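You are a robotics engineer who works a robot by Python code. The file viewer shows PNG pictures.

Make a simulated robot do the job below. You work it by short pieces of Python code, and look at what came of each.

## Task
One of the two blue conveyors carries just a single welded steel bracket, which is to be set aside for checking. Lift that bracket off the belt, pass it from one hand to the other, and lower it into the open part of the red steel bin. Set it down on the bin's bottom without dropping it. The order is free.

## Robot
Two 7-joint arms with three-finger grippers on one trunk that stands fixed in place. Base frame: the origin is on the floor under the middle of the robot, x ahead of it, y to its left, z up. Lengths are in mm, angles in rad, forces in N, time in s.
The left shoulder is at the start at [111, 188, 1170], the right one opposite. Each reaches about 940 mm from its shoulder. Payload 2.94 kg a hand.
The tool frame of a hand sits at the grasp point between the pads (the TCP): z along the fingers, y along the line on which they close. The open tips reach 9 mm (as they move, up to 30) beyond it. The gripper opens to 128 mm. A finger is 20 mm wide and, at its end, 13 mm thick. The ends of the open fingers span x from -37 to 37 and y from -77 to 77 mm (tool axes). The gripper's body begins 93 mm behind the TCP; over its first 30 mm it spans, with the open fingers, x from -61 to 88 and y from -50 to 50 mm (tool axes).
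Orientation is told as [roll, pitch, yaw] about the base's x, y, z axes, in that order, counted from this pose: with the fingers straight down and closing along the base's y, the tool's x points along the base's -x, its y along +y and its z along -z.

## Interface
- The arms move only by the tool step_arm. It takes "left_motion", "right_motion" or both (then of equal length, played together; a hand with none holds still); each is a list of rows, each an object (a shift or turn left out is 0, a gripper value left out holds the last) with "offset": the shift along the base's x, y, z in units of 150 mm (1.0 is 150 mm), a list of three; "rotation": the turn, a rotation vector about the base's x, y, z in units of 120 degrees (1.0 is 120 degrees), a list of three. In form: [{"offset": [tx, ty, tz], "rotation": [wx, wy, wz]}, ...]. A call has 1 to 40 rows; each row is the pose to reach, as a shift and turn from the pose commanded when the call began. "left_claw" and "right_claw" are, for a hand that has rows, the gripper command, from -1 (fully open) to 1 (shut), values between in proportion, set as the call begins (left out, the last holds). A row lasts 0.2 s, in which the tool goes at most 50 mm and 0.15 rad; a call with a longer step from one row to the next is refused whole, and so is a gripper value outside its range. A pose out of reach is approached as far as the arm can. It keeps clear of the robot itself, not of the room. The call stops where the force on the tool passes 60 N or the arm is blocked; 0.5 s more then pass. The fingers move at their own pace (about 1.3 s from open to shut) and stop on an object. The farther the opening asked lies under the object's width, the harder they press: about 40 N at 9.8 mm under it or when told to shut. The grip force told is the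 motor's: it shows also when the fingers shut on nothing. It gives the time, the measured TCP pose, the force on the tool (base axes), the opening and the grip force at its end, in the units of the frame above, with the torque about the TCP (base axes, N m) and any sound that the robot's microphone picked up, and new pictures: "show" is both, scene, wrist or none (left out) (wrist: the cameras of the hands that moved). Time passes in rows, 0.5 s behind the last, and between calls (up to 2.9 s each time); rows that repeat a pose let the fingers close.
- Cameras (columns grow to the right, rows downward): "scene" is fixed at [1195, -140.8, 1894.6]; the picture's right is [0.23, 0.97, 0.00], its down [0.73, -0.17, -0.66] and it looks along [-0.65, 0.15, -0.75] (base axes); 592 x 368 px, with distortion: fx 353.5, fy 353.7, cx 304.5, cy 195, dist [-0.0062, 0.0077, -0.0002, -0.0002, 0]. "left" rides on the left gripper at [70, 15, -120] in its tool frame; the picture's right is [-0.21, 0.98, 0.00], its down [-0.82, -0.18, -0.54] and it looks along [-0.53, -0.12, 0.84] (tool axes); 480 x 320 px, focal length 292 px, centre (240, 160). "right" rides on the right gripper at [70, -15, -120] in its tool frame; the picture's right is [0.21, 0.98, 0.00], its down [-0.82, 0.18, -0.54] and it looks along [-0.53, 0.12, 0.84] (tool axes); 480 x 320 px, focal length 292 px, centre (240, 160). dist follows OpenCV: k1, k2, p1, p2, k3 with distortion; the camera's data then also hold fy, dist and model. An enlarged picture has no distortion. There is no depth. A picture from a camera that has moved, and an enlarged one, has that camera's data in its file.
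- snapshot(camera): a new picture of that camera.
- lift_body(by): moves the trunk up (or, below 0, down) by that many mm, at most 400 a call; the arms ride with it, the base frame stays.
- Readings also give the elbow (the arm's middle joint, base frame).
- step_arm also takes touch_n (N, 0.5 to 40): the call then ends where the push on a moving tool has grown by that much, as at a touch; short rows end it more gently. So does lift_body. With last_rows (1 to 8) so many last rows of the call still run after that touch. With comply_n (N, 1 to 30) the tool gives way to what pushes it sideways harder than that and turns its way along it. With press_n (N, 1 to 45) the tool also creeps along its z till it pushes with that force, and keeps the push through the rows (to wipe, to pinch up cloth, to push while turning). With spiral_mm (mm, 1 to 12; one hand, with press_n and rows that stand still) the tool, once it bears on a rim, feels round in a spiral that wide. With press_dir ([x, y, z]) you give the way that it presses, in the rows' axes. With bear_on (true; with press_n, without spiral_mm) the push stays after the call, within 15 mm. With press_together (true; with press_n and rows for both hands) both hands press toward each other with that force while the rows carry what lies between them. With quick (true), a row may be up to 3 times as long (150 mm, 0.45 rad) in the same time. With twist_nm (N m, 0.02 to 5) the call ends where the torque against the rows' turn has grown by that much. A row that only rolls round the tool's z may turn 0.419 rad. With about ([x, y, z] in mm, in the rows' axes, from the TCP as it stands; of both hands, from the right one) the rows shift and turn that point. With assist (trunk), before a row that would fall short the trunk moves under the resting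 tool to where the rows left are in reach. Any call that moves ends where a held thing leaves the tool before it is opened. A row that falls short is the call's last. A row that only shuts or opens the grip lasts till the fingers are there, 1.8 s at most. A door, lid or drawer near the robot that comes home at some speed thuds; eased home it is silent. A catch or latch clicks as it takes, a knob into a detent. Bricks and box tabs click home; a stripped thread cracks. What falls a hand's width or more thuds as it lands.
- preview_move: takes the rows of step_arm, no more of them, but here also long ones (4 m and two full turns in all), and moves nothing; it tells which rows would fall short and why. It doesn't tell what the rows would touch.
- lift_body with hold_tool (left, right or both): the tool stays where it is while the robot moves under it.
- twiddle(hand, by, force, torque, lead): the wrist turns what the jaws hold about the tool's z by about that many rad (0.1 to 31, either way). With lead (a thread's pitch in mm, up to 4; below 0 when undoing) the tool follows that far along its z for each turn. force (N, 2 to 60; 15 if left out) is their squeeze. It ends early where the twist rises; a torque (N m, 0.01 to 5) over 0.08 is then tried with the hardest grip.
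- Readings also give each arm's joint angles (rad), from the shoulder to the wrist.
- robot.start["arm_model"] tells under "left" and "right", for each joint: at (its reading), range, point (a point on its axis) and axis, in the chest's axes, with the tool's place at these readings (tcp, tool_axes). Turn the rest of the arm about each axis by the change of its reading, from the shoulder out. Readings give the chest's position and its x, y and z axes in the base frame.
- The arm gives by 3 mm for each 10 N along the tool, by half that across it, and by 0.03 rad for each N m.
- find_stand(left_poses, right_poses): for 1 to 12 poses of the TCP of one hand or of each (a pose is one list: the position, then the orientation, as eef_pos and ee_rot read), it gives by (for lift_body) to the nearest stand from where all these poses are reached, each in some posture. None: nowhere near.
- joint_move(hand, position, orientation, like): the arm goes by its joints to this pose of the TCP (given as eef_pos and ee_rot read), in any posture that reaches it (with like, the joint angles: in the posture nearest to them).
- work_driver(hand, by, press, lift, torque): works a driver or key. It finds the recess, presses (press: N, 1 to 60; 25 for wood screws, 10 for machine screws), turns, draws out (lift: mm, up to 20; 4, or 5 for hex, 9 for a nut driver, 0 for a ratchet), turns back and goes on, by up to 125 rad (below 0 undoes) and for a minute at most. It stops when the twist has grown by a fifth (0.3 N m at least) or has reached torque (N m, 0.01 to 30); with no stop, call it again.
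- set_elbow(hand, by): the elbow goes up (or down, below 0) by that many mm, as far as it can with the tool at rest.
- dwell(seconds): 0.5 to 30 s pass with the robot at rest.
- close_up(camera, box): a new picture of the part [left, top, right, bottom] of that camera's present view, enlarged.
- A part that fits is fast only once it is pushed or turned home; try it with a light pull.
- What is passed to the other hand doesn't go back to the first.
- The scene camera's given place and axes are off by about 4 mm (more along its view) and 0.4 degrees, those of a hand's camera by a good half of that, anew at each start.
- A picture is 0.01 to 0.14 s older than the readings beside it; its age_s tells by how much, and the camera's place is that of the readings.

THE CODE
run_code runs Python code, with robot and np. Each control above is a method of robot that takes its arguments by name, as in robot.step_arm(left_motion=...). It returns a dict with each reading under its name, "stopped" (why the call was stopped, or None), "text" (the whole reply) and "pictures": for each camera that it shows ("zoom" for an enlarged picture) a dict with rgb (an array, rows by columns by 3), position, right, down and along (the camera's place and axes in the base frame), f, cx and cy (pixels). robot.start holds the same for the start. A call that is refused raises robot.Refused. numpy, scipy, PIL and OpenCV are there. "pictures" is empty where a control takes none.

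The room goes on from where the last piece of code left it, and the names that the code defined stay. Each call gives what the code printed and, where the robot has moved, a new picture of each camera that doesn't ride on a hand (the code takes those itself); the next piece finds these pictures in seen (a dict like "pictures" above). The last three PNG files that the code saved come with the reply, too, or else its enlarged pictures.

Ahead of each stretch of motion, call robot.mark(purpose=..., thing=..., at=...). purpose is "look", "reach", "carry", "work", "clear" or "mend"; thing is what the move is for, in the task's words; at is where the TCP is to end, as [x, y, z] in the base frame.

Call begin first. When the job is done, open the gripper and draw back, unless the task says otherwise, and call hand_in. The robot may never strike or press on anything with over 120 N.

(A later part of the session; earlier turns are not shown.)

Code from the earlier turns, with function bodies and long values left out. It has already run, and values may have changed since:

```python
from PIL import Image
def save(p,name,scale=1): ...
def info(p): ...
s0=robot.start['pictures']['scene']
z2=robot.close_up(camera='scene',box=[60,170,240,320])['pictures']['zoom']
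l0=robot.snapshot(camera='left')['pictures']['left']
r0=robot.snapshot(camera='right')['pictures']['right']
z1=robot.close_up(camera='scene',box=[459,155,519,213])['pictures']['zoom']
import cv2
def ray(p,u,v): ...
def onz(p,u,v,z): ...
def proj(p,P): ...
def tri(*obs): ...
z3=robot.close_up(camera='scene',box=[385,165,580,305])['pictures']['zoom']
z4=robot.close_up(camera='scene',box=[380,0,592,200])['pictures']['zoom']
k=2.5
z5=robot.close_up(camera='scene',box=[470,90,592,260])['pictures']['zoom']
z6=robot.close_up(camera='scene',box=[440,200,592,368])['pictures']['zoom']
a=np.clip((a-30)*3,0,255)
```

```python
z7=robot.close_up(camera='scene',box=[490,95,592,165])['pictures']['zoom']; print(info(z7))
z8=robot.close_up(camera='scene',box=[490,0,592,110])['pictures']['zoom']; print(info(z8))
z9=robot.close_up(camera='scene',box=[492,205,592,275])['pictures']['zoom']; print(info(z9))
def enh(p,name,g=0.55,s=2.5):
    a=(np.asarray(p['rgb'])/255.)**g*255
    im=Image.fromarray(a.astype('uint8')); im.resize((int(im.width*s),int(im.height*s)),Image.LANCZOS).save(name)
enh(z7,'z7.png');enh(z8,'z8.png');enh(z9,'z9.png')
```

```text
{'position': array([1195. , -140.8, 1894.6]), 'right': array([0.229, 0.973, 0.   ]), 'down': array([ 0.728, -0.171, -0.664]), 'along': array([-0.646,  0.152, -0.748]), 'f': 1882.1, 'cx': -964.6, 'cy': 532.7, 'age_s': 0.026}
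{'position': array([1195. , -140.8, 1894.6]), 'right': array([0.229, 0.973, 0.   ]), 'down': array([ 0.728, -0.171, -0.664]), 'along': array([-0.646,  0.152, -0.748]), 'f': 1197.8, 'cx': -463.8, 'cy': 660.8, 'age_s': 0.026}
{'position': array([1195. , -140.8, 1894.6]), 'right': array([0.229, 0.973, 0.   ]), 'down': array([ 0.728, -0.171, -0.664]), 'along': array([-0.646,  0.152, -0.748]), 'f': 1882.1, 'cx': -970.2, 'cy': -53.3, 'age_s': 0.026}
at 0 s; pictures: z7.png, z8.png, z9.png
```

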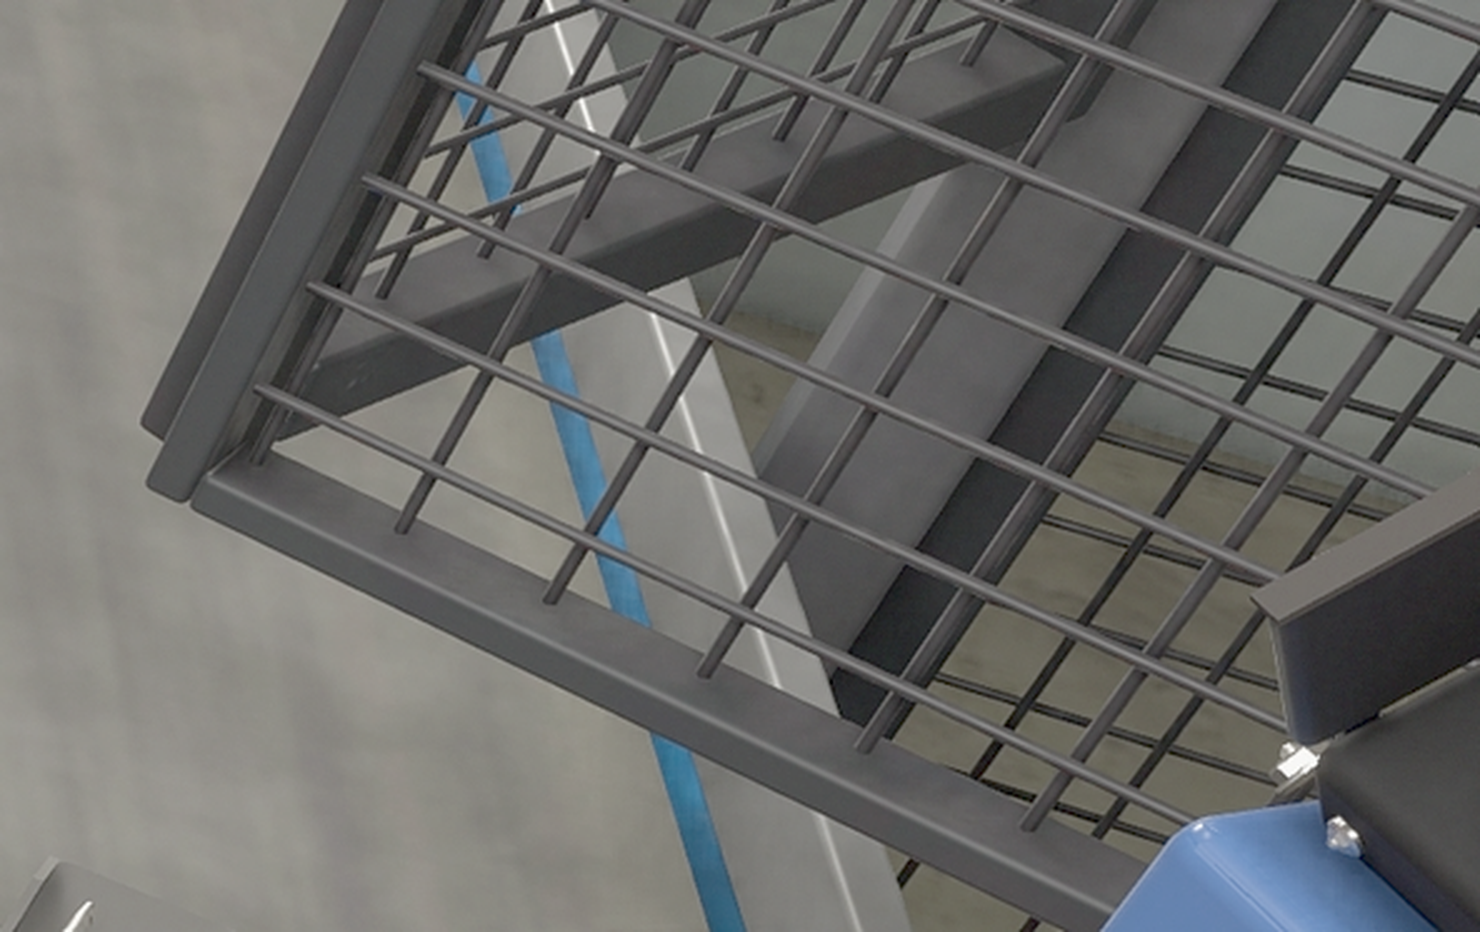

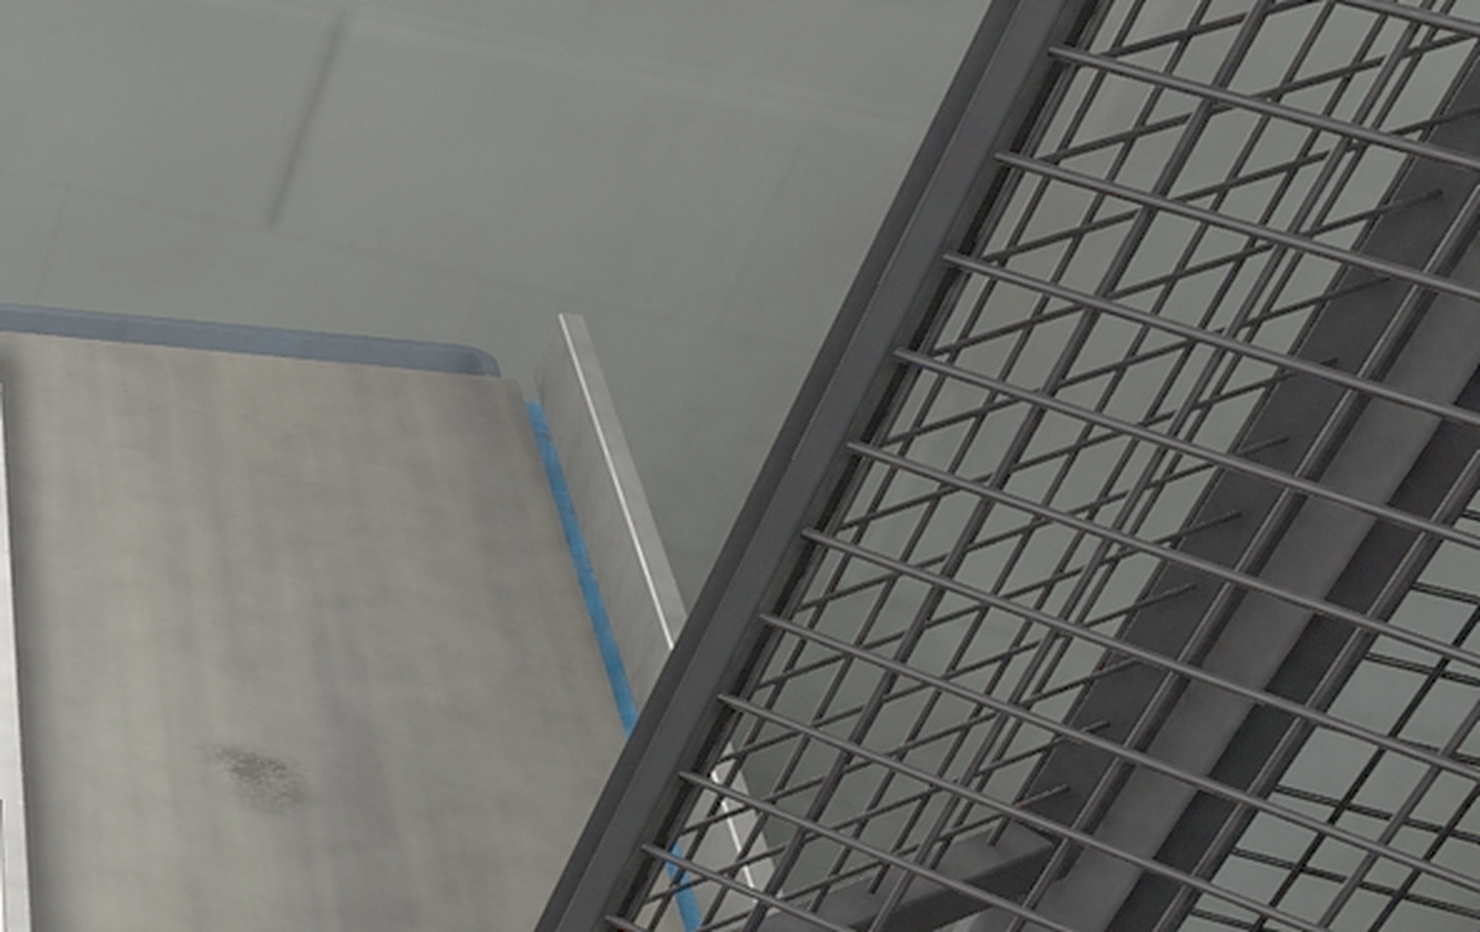

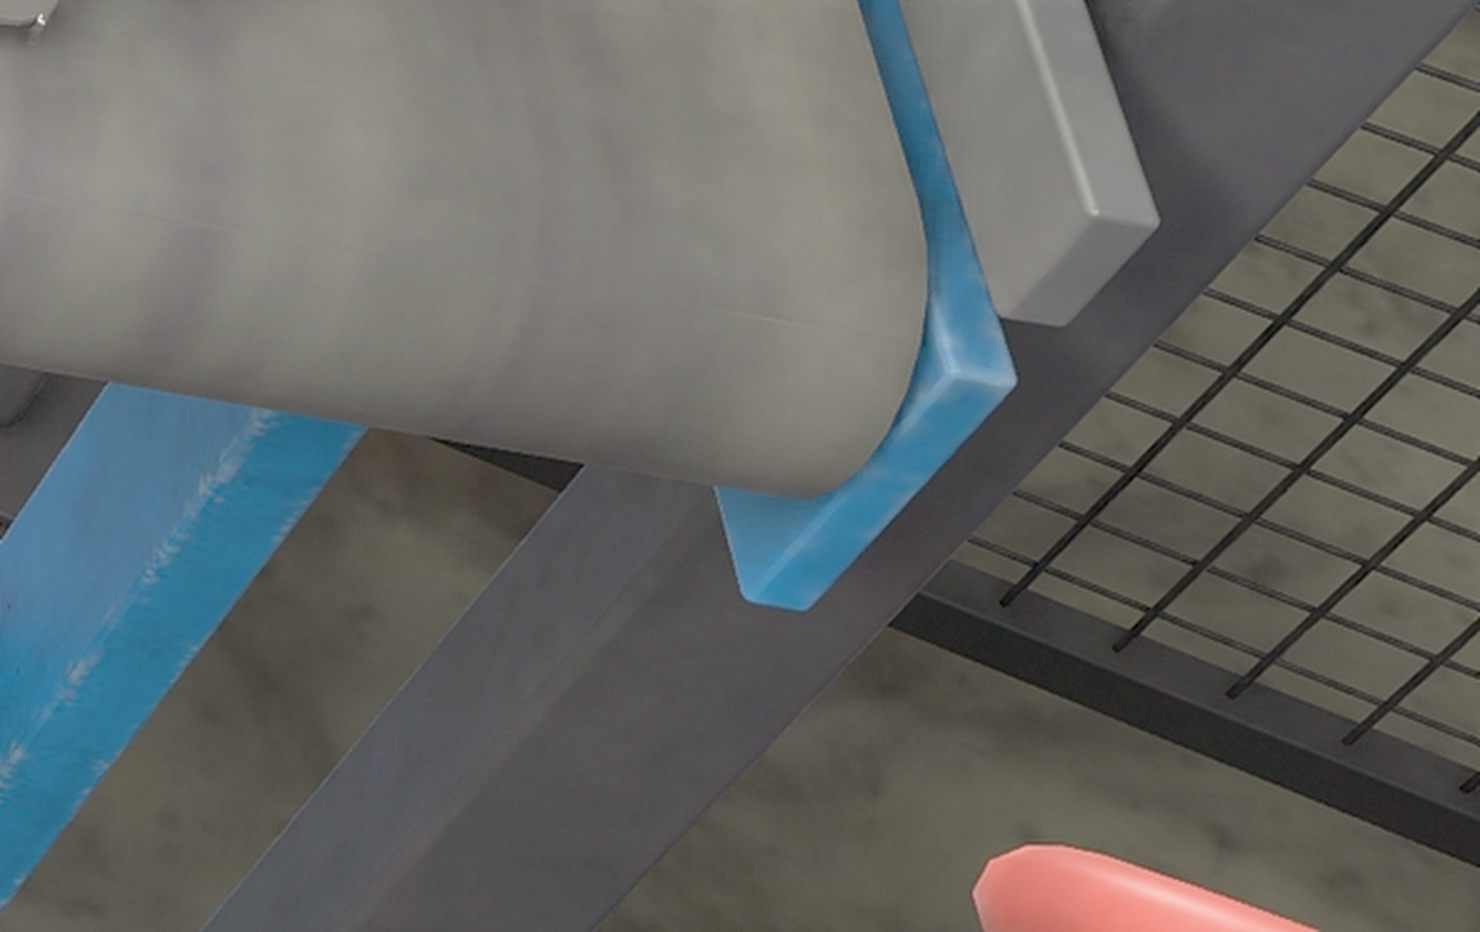

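```python
print('post2 foot',onz(z6,755/k,190/k,8), onz(z6,686/k,194/k,8))
for z in (800,850,900,950,1000,1050,1100):
    a=onz(z7,258/k,463/k,z);b=onz(z7,1028/k,828/k,z)
    c=onz(z7,381/k,298/k,z);d=onz(z7,967/k,65/k,z)
    print(z,'corner',onz(z7,180/k,440/k,z)[:2],'pitch',np.linalg.norm(a-b)/5,np.linalg.norm(c-d)/6,'end',onz(z7,1060/k,45/k,z)[:2],'post',onz(z7,1160/k,60/k,z)[:2],a[:2],b[:2])
for z in (100,150,200):
    a=onz(z9,1005/k,603/k,z);b=onz(z9,1467/k,790/k,z);print(z,a,b,np.linalg.norm(a-b)/4)
```

```text
post2 foot [ 166.455 1307.617    8.   ] [ 153.089 1225.925    8.   ]
800 corner [  37.409 1126.641] pitch 55.12687271352739 56.77028151207954 end [-111.828 1630.83 ] post [ -93.133 1663.011] [  56.283 1146.842] [ 294.786 1285.01 ]
850 corner [  90.287 1068.746] pitch 52.60874404947076 54.17708392793555 end [ -52.134 1549.904] post [ -34.292 1580.615] [ 108.298 1088.024] [ 335.907 1219.88 ]
900 corner [ 143.164 1010.85 ] pitch 50.090615385414196 51.583886343791626 end [   7.56  1468.978] post [  24.548 1498.219] [ 160.313 1029.206] [ 377.028 1154.751]
950 corner [196.041 952.955] pitch 47.57248672135756 48.99068875964767 end [  67.255 1388.052] post [  83.388 1415.823] [212.329 970.388] [ 418.148 1089.622]
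1000 corner [248.919 895.06 ] pitch 45.05435805730096 46.39749117550369 end [ 126.949 1307.126] post [ 142.229 1333.427] [264.344 911.57 ] [ 459.269 1024.493]
1050 corner [301.796 837.165] pitch 42.536229393244334 43.804293591359716 end [ 186.643 1226.2  ] post [ 201.069 1251.031] [316.359 852.752] [500.39  959.363]
1100 corner [354.673 779.27 ] pitch 40.01810072918772 41.2110960072158 end [ 246.338 1145.274] post [ 259.909 1168.636] [368.374 793.934] [541.51  894.234]
100 [ 425.453 1617.871  100.   ] [ 553.623 1746.45   100.   ] 45.387319437871895
150 [ 446.893 1568.872  150.   ] [ 571.492 1693.869  150.   ] 44.12276690700506
200 [ 468.334 1519.873  200.   ] [ 589.362 1641.287  200.   ] 42.858214376138235
at 0 s; pictures: none, as the robot has not moved
```

```python
def pair(a,b,z=860):
    A=onz(z1,a[0]/k,a[1]/k,z);B=onz(z1,b[0]/k,b[1]/k,z);return A,B,np.linalg.norm(A-B),np.degrees(np.arctan2(*(B-A)[[1,0]]))
print('rib near',pair((468,658),(697,765)));print('rib far',pair((792,125),(1012,216)))
print('fl near',pair((387,658),(751,825)));print('lug a',pair((638,253),(992,407)));print('lug b',pair((685,166),(1043,316)));print('lug c',pair((730,95),(1086,243)));print('far',pair((747,73),(1096,215)))
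# bin corner vertical
for zr in (860,880,900):
    T=onz(z2,1093/k,305/k,zr)
    o,d=ray(z2,1158/k,492/k); t=((T-o)[:2]@d[:2])/(d[:2]@d[:2]); print(zr,T,o+t*d)
    print('   rim in r0',onz(r0,375/2,-8/2,zr),onz(r0,50/2,232/2,zr),'scene',onz(z2,1085/k,303/k,zr),onz(z2,608/k,767/k,zr))
rz=robot.close_up(camera='right',box=[0,0,200,135])['pictures']['zoom']; print(info(rz)); save(rz,'rz.png',3)
```

```text
rib near (array([456.037, 705.853, 860.   ]), array([499.308, 740.86 , 860.   ]), np.float64(55.65852229089972), np.float64(38.974284530848486))
rib far (array([305.891, 890.327, 860.   ]), array([349.869, 926.438, 860.   ]), np.float64(56.90392933323278), np.float64(39.39029587704323))
fl near (array([451.532, 686.694, 860.   ]), array([518.922, 742.839, 860.   ]), np.float64(87.71372845260822), np.float64(39.79876495917474))
lug a (array([339.855, 823.805, 860.   ]), array([410.065, 880.178, 860.   ]), np.float64(90.04061243416203), np.float64(38.76191954961751))
lug b (array([313.456, 853.932, 860.   ]), array([384.294, 912.217, 860.   ]), np.float64(91.73352754245445), np.float64(39.446968361322575))
lug c (array([291.735, 880.906, 860.   ]), array([363.18 , 939.148, 860.   ]), np.float64(92.17646513098845), np.float64(39.1875388795301))
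far (array([285.084, 890.192, 860.   ]), array([354.556, 948.003, 860.   ]), np.float64(90.37920489220106), np.float64(39.76569871774544))
860 [ 334.548 -309.115  860.   ] [ 334.336 -308.022  657.284]
   rim in r0 [ 383.466 -327.922  860.   ] [ 592.711 -547.843  860.   ] scene [ 331.941 -313.663  860.   ] [ 576.888 -562.012  860.   ]
880 [ 351.182 -305.861  880.   ] [ 350.973 -304.79   681.203]
   rim in r0 [ 381.609 -325.133  880.   ] [ 580.511 -534.183  880.   ] scene [ 348.625 -310.321  880.   ] [ 588.837 -553.87   880.   ]
900 [ 367.815 -302.608  900.   ] [ 367.611 -301.557  705.122]
   rim in r0 [ 379.752 -322.344  900.   ] [ 568.31  -520.523  900.   ] scene [ 365.309 -306.979  900.   ] [ 600.786 -545.727  900.   ]
{'position': array([ 345.9, -271.5, 1264.6]), 'right': array([-0.213,  0.977,  0.001]), 'down': array([0.821, 0.179, 0.542]), 'along': array([ 0.529,  0.117, -0.84 ]), 'f': 691.5, 'cx': 568.9, 'cy': 379.3, 'age_s': 0.036}
at 0 s; pictures: rz.png
```

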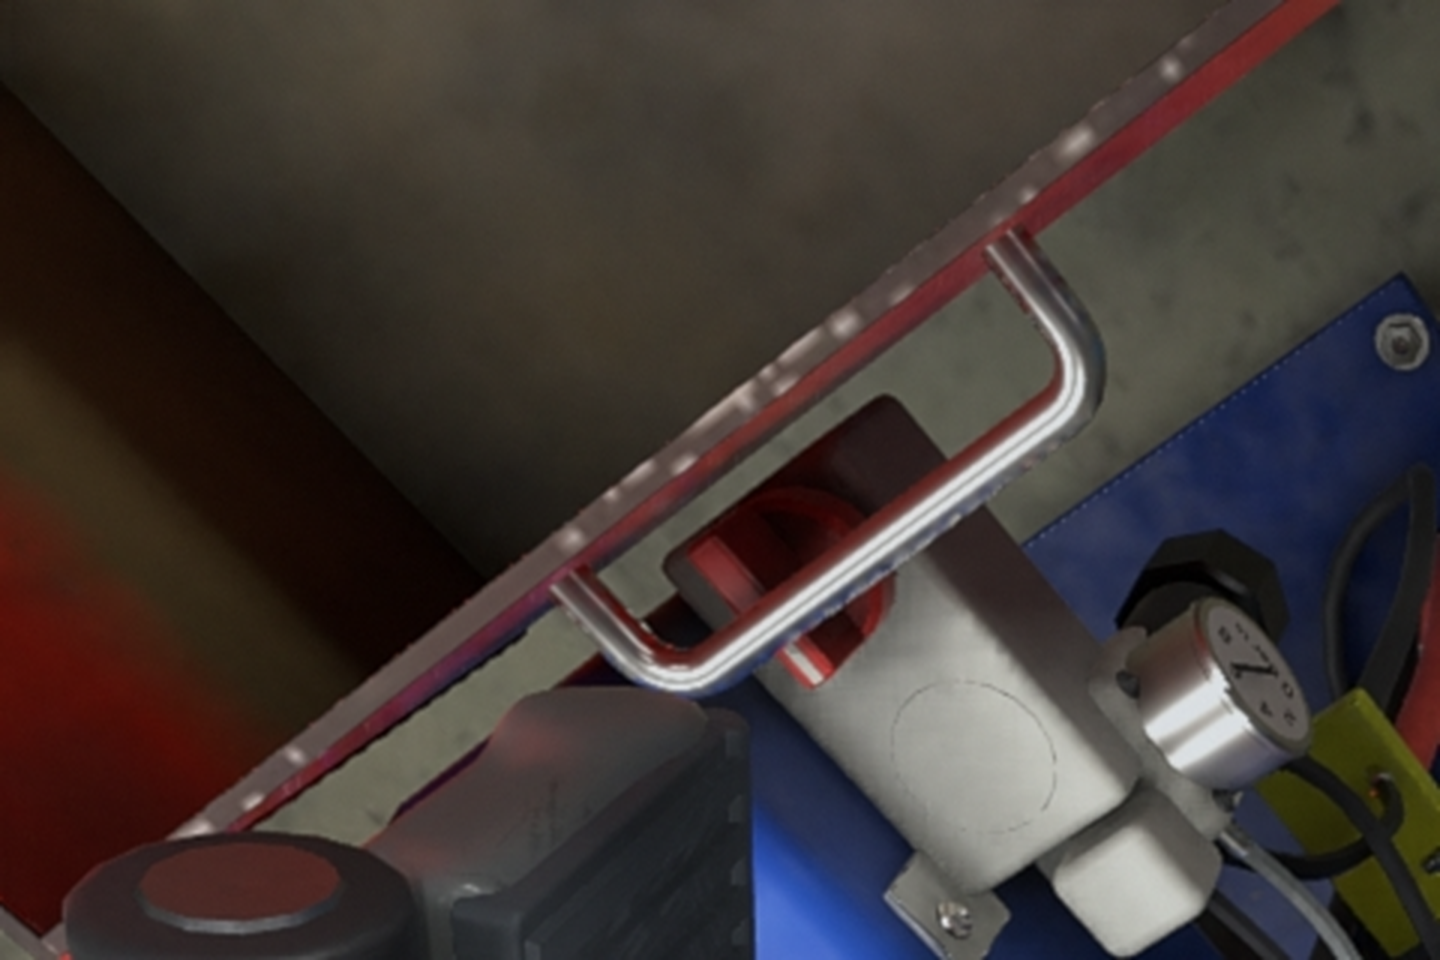

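```python
from scipy.spatial.transform import Rotation as Rot, Slerp
from scipy.optimize import least_squares
print('knob',tri((z2,905/k,680/k),(rz,790/3,590/3)))
print('reg top',tri((z2,975/k,740/k),(rz,972/3,755/3)))
print('beam speck',tri((z2,882/k,872/k),(r0,212/2,316/2)))
print('grey box corner',tri((s0,342/k,772/k),(r0,140/2,345/2)))
print('ebox',tri((l0,562/2,381/2),(r0,655/2,484/2),(s0,890/k,898/k)))
print('column',tri((l0,400/2,497/2),(r0,490/2,545/2)))
for z in (1000,1100,1200,1300): print(onz(s0,720/k,895/k,z))
zr=895
BIN=[onz(z2,u/k,v/k,zr) for u,v in [(795,150),(1080,305),(608,765),(315,550)]]
print(BIN,[np.linalg.norm(BIN[i]-BIN[i-1]) for i in range(4)],np.mean(BIN,0))
AM=robot.start['arm_model']
st=robot.start
def fk(side,q,cp=None,ca=None):
    m=AM[side]
    cp=np.array(st['chest position'] if cp is None else cp); C=np.array(st['chest axes'] if ca is None else ca).T
    R=np.eye(3);t=np.zeros(3);pts=[]
    for i in range(7):
        p=np.array(m['point'][i]);a=np.array(m['axis'][i]);a/=np.linalg.norm(a)
        pts.append(cp+C@(R@p+t))
        Ri=Rot.from_rotvec(a*(q[i]-m['at'][i])).as_matrix()
        t=R@(p-Ri@p)+t;R=R@Ri
    return cp+C@(R@np.array(m['tcp'])+t), C@R@np.array(m['tool_axes']).T, np.array(pts)
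print(fk('left',st['left_joint angles']))
R0=np.diag([-1.,1,-1])
def rpy2R(r): return Rot.from_euler('xyz',r).as_matrix()@R0
def R2rpy(R): return Rot.from_matrix(R@R0.T).as_euler('xyz')
def toolR(xhead,tilt):
    # tool x points to heading xhead (deg); wrist leans toward that heading by tilt (deg)
    h=np.array([np.cos(np.radians(xhead)),np.sin(np.radians(xhead)),0]);t=np.radians(tilt)
    z=-(np.cos(t)*np.array([0,0,1.])+np.sin(t)*h); x=np.cos(t)*h-np.sin(t)*np.array([0,0,1.])
    return np.column_stack([x,np.cross(z,x),z])
def ik(side,P,R,q0,w=0.02):
    rg=np.array(AM[side]['range']);q0=np.clip(q0,rg[:,0]+1e-3,rg[:,1]-1e-3)
    def f(q):
        p,r,_=fk(side,q); return np.r_[(p-P)/100,Rot.from_matrix(r@R.T).as_rotvec()*3,w*(q-q0)]
    s=least_squares(f,q0,bounds=(rg[:,0],rg[:,1])); return s.x,np.linalg.norm(s.fun[:6])
for xh,t in [(-51,20),(-51,0),(129,0),(129,-20)]:
    R=toolR(xh,t);P=np.array([425,785,875.])
    print(xh,t,robot.find_stand(left_poses=[list(P)+list(R2rpy(R))])['text'])
for xh,t in [(-45,20),(-45,0),(135,0),(135,20),(135,-20)]:
    R=toolR(xh,t);P=np.array([400,-510,730.])
    print(xh,t,robot.find_stand(right_poses=[list(P)+list(R2rpy(R))])['text'])
```

```text
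knob (array([ 532.093, -432.935,  814.093]), [4.2, 4.2])
reg top (array([ 569.568, -398.213,  800.24 ]), [2.7, 2.7])
beam speck (array([ 655.773, -434.567,  843.248]), [3.0, 3.0])
grey box corner (array([ 661.883, -497.058,  895.68 ]), [22.0, 22.0])
ebox (array([891.359,  92.632, 722.975]), [3.2, 3.3, 4.2])
column (array([ 945.356, -127.982,  817.435]), [1.6, 1.6])
[ 922.751 -117.497 1000.   ]
[ 953.183 -120.102 1100.   ]
[ 983.616 -122.707 1200.   ]
[1014.048 -125.311 1300.   ]
[array([ 201.279, -474.111,  895.   ]), array([ 361.951, -310.673,  895.   ]), array([ 596.702, -547.86 ,  895.   ]), array([ 434.708, -708.537,  895.   ])] [np.float64(330.82440966196356), np.float64(229.18900552895008), np.float64(333.71413188021677), np.float64(228.16513458344994)] [ 398.66  -510.295  895.   ]
(array([ 481.783,   74.635, 1183.15 ]), array([[-1.   , -0.001,  0.   ],
       [-0.001,  1.   , -0.   ],
       [-0.   , -0.   , -1.   ]]), array([[  78.244,  126.5  , 1151.2  ],
       [ 109.997,  189.195, 1170.871],
       [ 195.907,  250.849, 1197.925],
       [ 408.901,  370.68 , 1276.546],
       [ 450.749,  282.274, 1331.075],
       [ 481.69 ,   74.649, 1421.158],
       [ 481.791,   74.592, 1366.158]]))
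-51 20 by: -100.0
-51 0 by: -100.0
129 0 by: -100.0
129 -20 by: -100.0
-45 20 by: 0.0
-45 0 by: 0.0
135 0 by: 0.0
135 20 by: 0.0
135 -20 by: 0.0
at 0 s; pictures: scene
```

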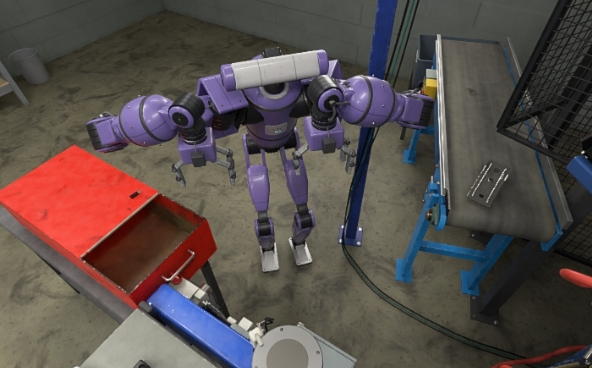

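```python
cur={'left':(np.array(st['left_eef_pos']),rpy2R(st['left_ee_rot'])),'right':(np.array(st['right_eef_pos']),rpy2R(st['right_ee_rot']))}
def rows(side,poses):
    P0,Rr=cur[side]
    return [{'offset':[float(v) for v in (P-P0)/150],'rotation':[float(v) for v in Rot.from_matrix(R@Rr.T).as_rotvec()/np.radians(120)]} for P,R in poses]
from scipy.interpolate import CubicSpline, PchipInterpolator
def hpath(wps,n):
    # wps: [x,y,z,xhead,tilt]; evenly paced smooth path
    W=np.array(wps,float)
    d=np.diff(W,axis=0); L=np.maximum(np.linalg.norm(d[:,:3],axis=1)/50,np.radians(np.linalg.norm(d[:,3:],axis=1))/0.15)
    s=np.r_[0,np.cumsum(L)]; f=PchipInterpolator(s,W)
    ss=np.linspace(0,s[-1],600);Q=f(ss);d=np.diff(Q,axis=0)
    c=np.r_[0,np.cumsum(np.maximum(np.linalg.norm(d[:,:3],axis=1)/50,np.radians(np.linalg.norm(d[:,3:],axis=1))/0.15))]
    if n is None: n=int(np.ceil(c[-1]/0.85))
    Q=f(np.interp(np.linspace(0,c[-1],n+1)[1:],c,ss))
    return [(q[:3],toolR(q[3],q[4])) for q in Q]
def track(side,poses,q):
    out=[]
    for P,R in poses:
        q,e=ik(side,P,R,np.array(q)); out.append((q,e,fk(side,q)[2][3]))
    return out
for xh,t in [(309,20),(129,0)]:
    ps=hpath([[*cur['left'][0],180,0],[500,450,1130,(180+xh)/2,t/2],[470,720,1020,xh,t],[425,785,880,xh,t]],None)
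    tr=track('left',ps,st['left_joint angles'])
    for (P,R),(q,e,el) in list(zip(ps,tr))[::-3][::-1]: print(P,q,round(e,3),el)
    print(robot.preview_move(left_motion=rows('left',ps))['text'])
```

```text
[ 489.753  156.039 1176.034] [ 2.163  1.323 -0.907  1.946  1.987 -1.969  1.466] 0.0 [ 361.65   434.724 1269.867]
[ 496.707  280.578 1161.301] [ 2.056  1.628 -0.917  1.961  1.911 -1.932  1.482] 0.0 [ 273.788  501.629 1265.464]
[ 499.712  398.853 1140.846] [ 1.957  1.846 -0.98   1.887  1.799 -1.859  1.515] 0.0 [ 201.894  528.985 1267.983]
[ 499.101  498.062 1118.769] [ 1.88   1.939 -1.054  1.757  1.689 -1.803  1.625] 0.0 [ 170.761  535.245 1270.05 ]
[ 494.116  574.119 1097.502] [ 1.822  1.942 -1.111  1.599  1.598 -1.792  1.806] 0.0 [ 170.475  536.113 1267.207]
[ 484.42   650.687 1066.889] [ 1.761  1.892 -1.174  1.361  1.527 -1.784  1.965] 0.0 [ 188.126  535.404 1257.141]
[461.34  741.235 991.734] [ 1.618  1.827 -1.287  1.069  1.563 -1.597  1.914] 0.0 [ 207.277  535.679 1235.979]
[425. 785. 880.] [ 1.393  1.778 -1.414  0.981  1.734 -1.288  1.848] 0.0 [ 211.777  539.64  1207.454]
every row is in reach
[ 491.336  156.41  1178.574] [ 2.133  1.299 -0.866  1.91   1.998 -2.007  1.16 ] 0.0 [ 368.259  430.476 1263.037]
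[ 498.069  281.431 1163.045] [ 1.977  1.59  -0.826  1.884  1.955 -1.987  0.666] 0.0 [ 285.376  498.489 1254.502]
[ 499.934  405.393 1139.47 ] [ 1.83   1.826 -0.869  1.761  1.899 -1.893  0.111] 0.0 [ 208.128  528.969 1261.643]
[ 497.199  528.195 1110.722] [ 1.727  1.945 -0.973  1.538  1.855 -1.783 -0.463] 0.0 [ 169.333  535.588 1269.248]
[ 484.738  646.209 1068.232] [ 1.636  1.952 -1.092  1.232  1.848 -1.67  -1.043] 0.0 [ 168.063  537.17  1264.59 ]
[461.52  741.713 992.139] [ 1.495  1.87  -1.227  0.904  1.953 -1.507 -1.449] 0.0 [ 191.948  538.814 1239.849]
[425. 785. 880.] [ 1.245  1.778 -1.353  0.765  2.216 -1.269 -1.646] 0.0 [ 204.613  542.82  1199.949]
every row is in reach
at 0 s; pictures: scene
```

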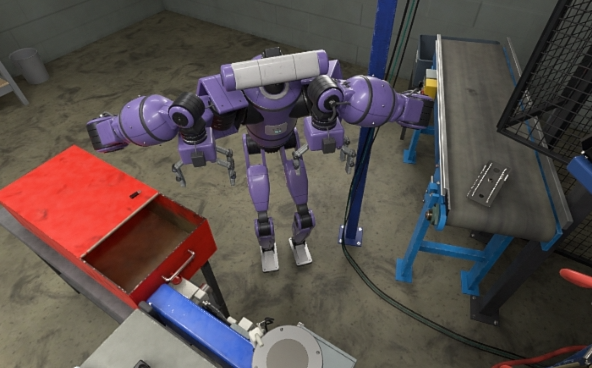

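```python
for u,v in [(1025,10),(985,150),(925,340),(885,470),(862,580),(868,640),(905,695),(1000,770)]:
    o,d=ray(s0,u/k,v/k)
    print((u,v),[ (o+d*(x-o[0])/d[0]).round(0) for x in (-100,0,100,200)])
wp=[[*cur['left'][0],180,0],[520,280,1150,228,8],[530,490,1090,275,15]]
ps=hpath(wp,None);print(len(ps))
tr=track('left',ps,st['left_joint angles'])
for (P,R),(q,e,el) in list(zip(ps,tr)): print(P,q,round(e,3),el)
print(robot.preview_move(left_motion=rows('left',ps))['text'])
def handcam(side,P,R):
    s=1 if side=='left' else -1
    return dict(position=P+R@np.array([70,15*s,-120]),right=R@np.array([-.21*s,.98,0]),down=R@np.array([-.82,-.18*s,-.54]),along=R@np.array([-.53,-.12*s,.84]),f=292,cx=240,cy=160)
c=handcam('left',*ps[-1])
for P in ([485,715,860],[345,890,890],[255,890,1000]): print(proj(c,P))
```

```text
(1025, 10) [array([-100.,  573., 1376.]), array([   0.,  518., 1416.]), array([ 100.,  463., 1456.]), array([ 200.,  408., 1496.])]
(985, 150) [array([-100.,  553., 1155.]), array([   0.,  499., 1212.]), array([ 100.,  446., 1270.]), array([ 200.,  392., 1327.])]
(925, 340) [array([-100.,  504.,  757.]), array([  0., 454., 844.]), array([100., 404., 932.]), array([ 200.,  354., 1020.])]
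(885, 470) [array([-100.,  460.,  380.]), array([  0., 414., 497.]), array([100., 367., 614.]), array([200., 321., 731.])]
(862, 580) [array([-100.,  443.,  -52.]), array([  0., 398.,  98.]), array([100., 352., 249.]), array([200., 307., 399.])]
(868, 640) [array([-100.,  490., -372.]), array([   0.,  441., -197.]), array([100., 392., -22.]), array([200., 344., 153.])]
(905, 695) [array([-100.,  658., -779.]), array([   0.,  596., -572.]), array([ 100.,  535., -366.]), array([ 200.,  473., -159.])]
(1000, 770) [array([ -100.,  1188., -1645.]), array([    0.,  1085., -1372.]), array([  100.,   983., -1099.]), array([ 200.,  880., -825.])]
14
[ 489.834  101.57  1179.207] [ 2.209  1.179 -0.926  1.904  1.987 -1.969  1.474] 0.0 [ 394.984  393.041 1274.13 ]
[ 496.498  130.5   1175.711] [ 2.188  1.253 -0.929  1.921  1.967 -1.964  1.521] 0.0 [ 378.81   414.83  1272.121]
[ 502.664  159.591 1171.593] [ 2.167  1.324 -0.934  1.933  1.943 -1.958  1.566] 0.0 [ 361.83   434.439 1270.127]
[ 508.205  188.84  1166.931] [ 2.145  1.391 -0.941  1.94   1.917 -1.952  1.608] 0.0 [ 344.389  451.856 1268.245]
[ 512.995  218.246 1161.807] [ 2.123  1.455 -0.95   1.943  1.888 -1.946  1.649] 0.0 [ 326.81   467.126 1266.56 ]
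[ 516.904  247.806 1156.302] [ 2.101  1.516 -0.962  1.941  1.858 -1.939  1.69 ] 0.0 [ 309.382  480.347 1265.129]
[ 519.808  277.52  1150.494] [ 2.078  1.572 -0.975  1.934  1.827 -1.932  1.73 ] 0.0 [ 292.35   491.657 1263.993]
[ 522.041  307.391 1144.144] [ 2.054  1.625 -0.99   1.923  1.794 -1.924  1.769] 0.0 [ 276.163  501.122 1263.047]
[ 524.144  337.426 1136.891] [ 2.03   1.671 -1.008  1.904  1.76  -1.914  1.808] 0.0 [ 261.45   508.784 1262.14 ]
[ 526.042  367.623 1128.817] [ 2.004  1.711 -1.027  1.878  1.725 -1.903  1.846] 0.0 [ 248.528  514.838 1261.264]
[ 527.655  397.981 1120.006] [ 1.978  1.744 -1.049  1.844  1.69  -1.891  1.884] 0.0 [ 237.652  519.498 1260.368]
[ 528.905  428.498 1110.544] [ 1.951  1.771 -1.072  1.802  1.657 -1.878  1.923] 0.0 [ 229.011  522.982 1259.362]
[ 529.713  459.171 1100.514] [ 1.925  1.79  -1.095  1.751  1.625 -1.864  1.96 ] 0.0 [ 222.734  525.487 1258.129]
[ 530.  490. 1090.] [ 1.899  1.802 -1.119  1.69   1.595 -1.851  1.997] 0.0 [ 218.901  527.176 1256.526]
every row is in reach
[277.275 141.352]
[354.75  208.099]
[431.772 258.457]
at 0 s; pictures: scene
```

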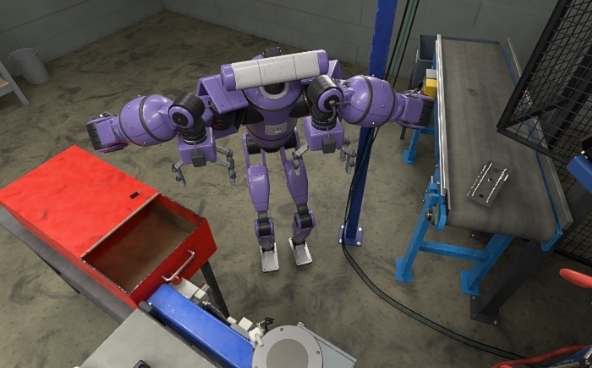

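```python
wp=[[*cur['left'][0],180,0],[520,280,1150,230,8],[525,500,1085,280,15]]
ps=hpath(wp,None)
robot.mark(purpose='reach',thing='welded steel bracket',at=[425,785,880])
r=robot.step_arm(left_motion=rows('left',ps),show='wrist'); print(r['text'])
cur['left']=ps[-1]
l1=r['pictures']['left']; save(l1,'l1.png',3)
```

```text
t: 3.3
left_eef_pos: [525.6, 502.0, 1084.6]
left_ee_rot: [-0.002, -0.258, 1.747]
left_wrist_force: [-0.1, -0.3, 0.5]
left_wrist_torque: [0.01, 0.01, -0.03]
left_grip_width: 128.1
left_grasp_force: 0.1
left_joint angles: [1.948, 1.819, -1.199, 1.67, 1.604, -1.838, 2.049]
left_elbow: [212.7, 527.6, 1260.5]
right_eef_pos: [417.1, -255.0, 1145.7]
right_ee_rot: [0.001, 0.001, 0.0]
right_wrist_force: [0.9, -0.4, 0.8]
right_wrist_torque: [0.01, 0.0, 0.02]
right_grip_width: 128.1
right_grasp_force: 0.1
right_joint angles: [1.71, 1.649, -0.475, 2.164, -1.047, 1.974, -2.023]
right_elbow: [260.6, -513.8, 1235.0]
left joints allow a turn about the tool's z of: [5.061, -0.873]
trunk travel left (down, up): [-368.0, 179.0]
chest position: [62.8, -0.2, 1161.5]
chest axes: [[0.8577, 0.0, -0.5142], [0.0, 1.0, -0.0001], [0.5142, 0.0001, 0.8577]]
at 3 s; pictures: scene, l1.png
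```

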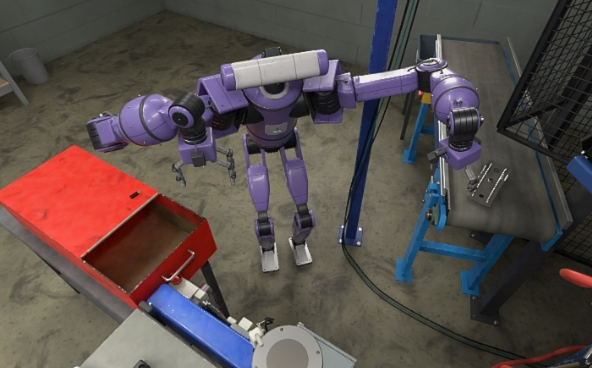

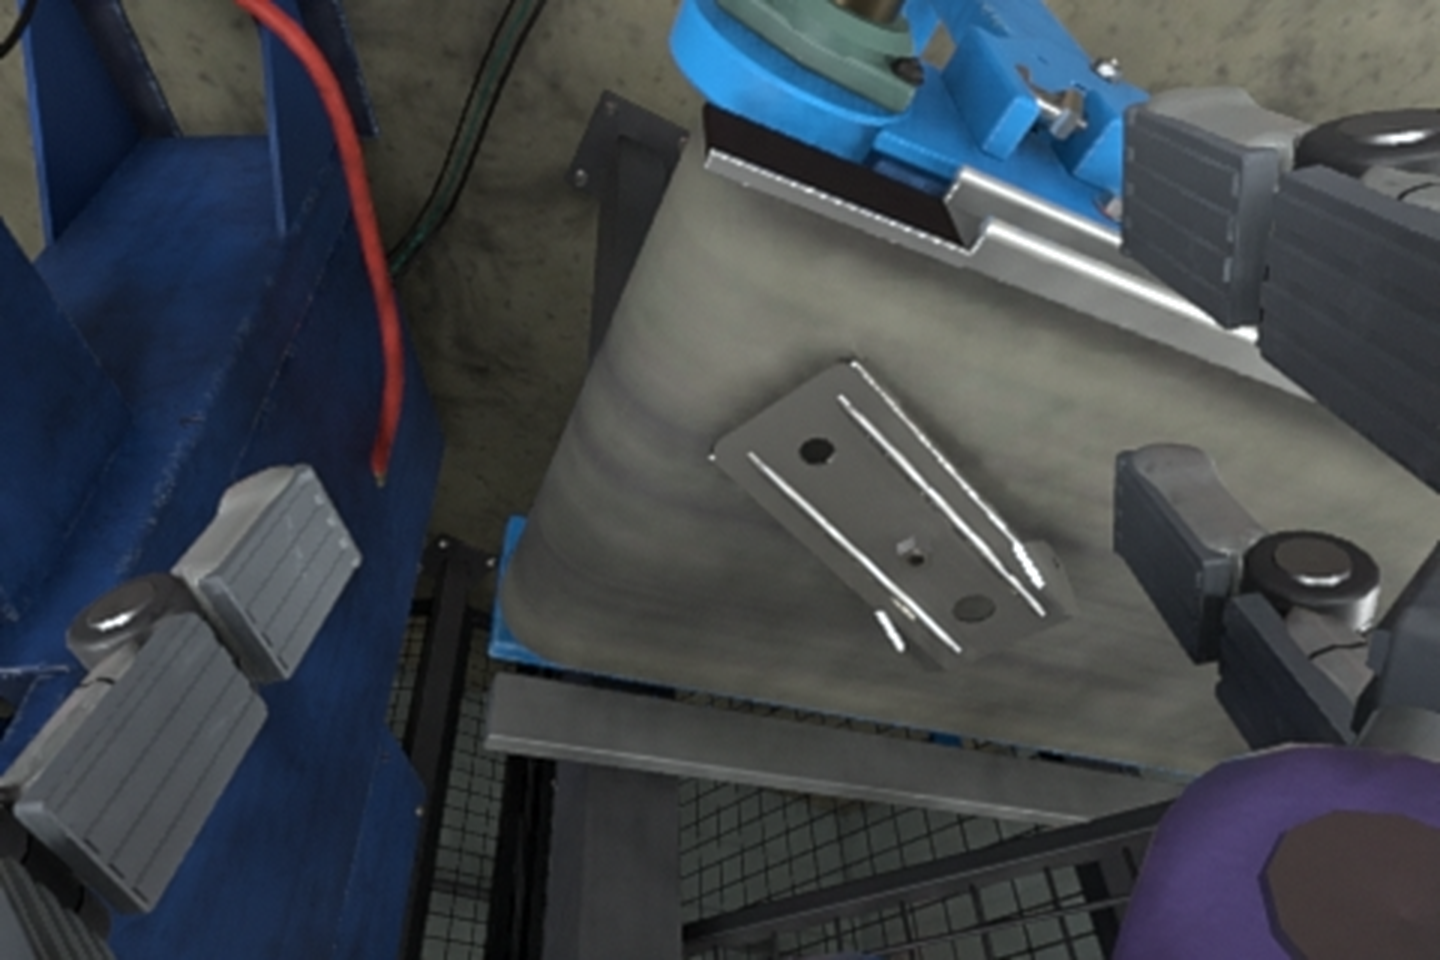

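```python
lz=robot.close_up(camera='left',box=[220,112,380,228])['pictures']['zoom']; print(info(lz),lz['rgb'].shape)
def con(p,name,lo=30,g=2.2,s=3):
    a=np.clip((np.asarray(p['rgb']).astype(float)-lo)*g,0,255)
    im=Image.fromarray(a.astype('uint8')); im.resize((int(im.width*s),int(im.height*s)),Image.LANCZOS).save(name)
con(lz,'lz.png')
lz2=robot.close_up(camera='left',box=[285,165,370,228])['pictures']['zoom']; con(lz2,'lz2.png')
z1b=robot.close_up(camera='scene',box=[459,155,519,213])['pictures']['zoom']; con(z1b,'z1b.png',s=2.5)
```

```text
{'position': array([ 527.3,  402.2, 1184.5]), 'right': array([-0.998,  0.032,  0.053]), 'down': array([0.061, 0.677, 0.733]), 'along': array([-0.012,  0.735, -0.678]), 'f': 804.7, 'cx': 74.5, 'cy': 132.4, 'age_s': 0.042} (320, 480, 3)
at 3 s; pictures: lz.png, lz2.png, z1b.png
```

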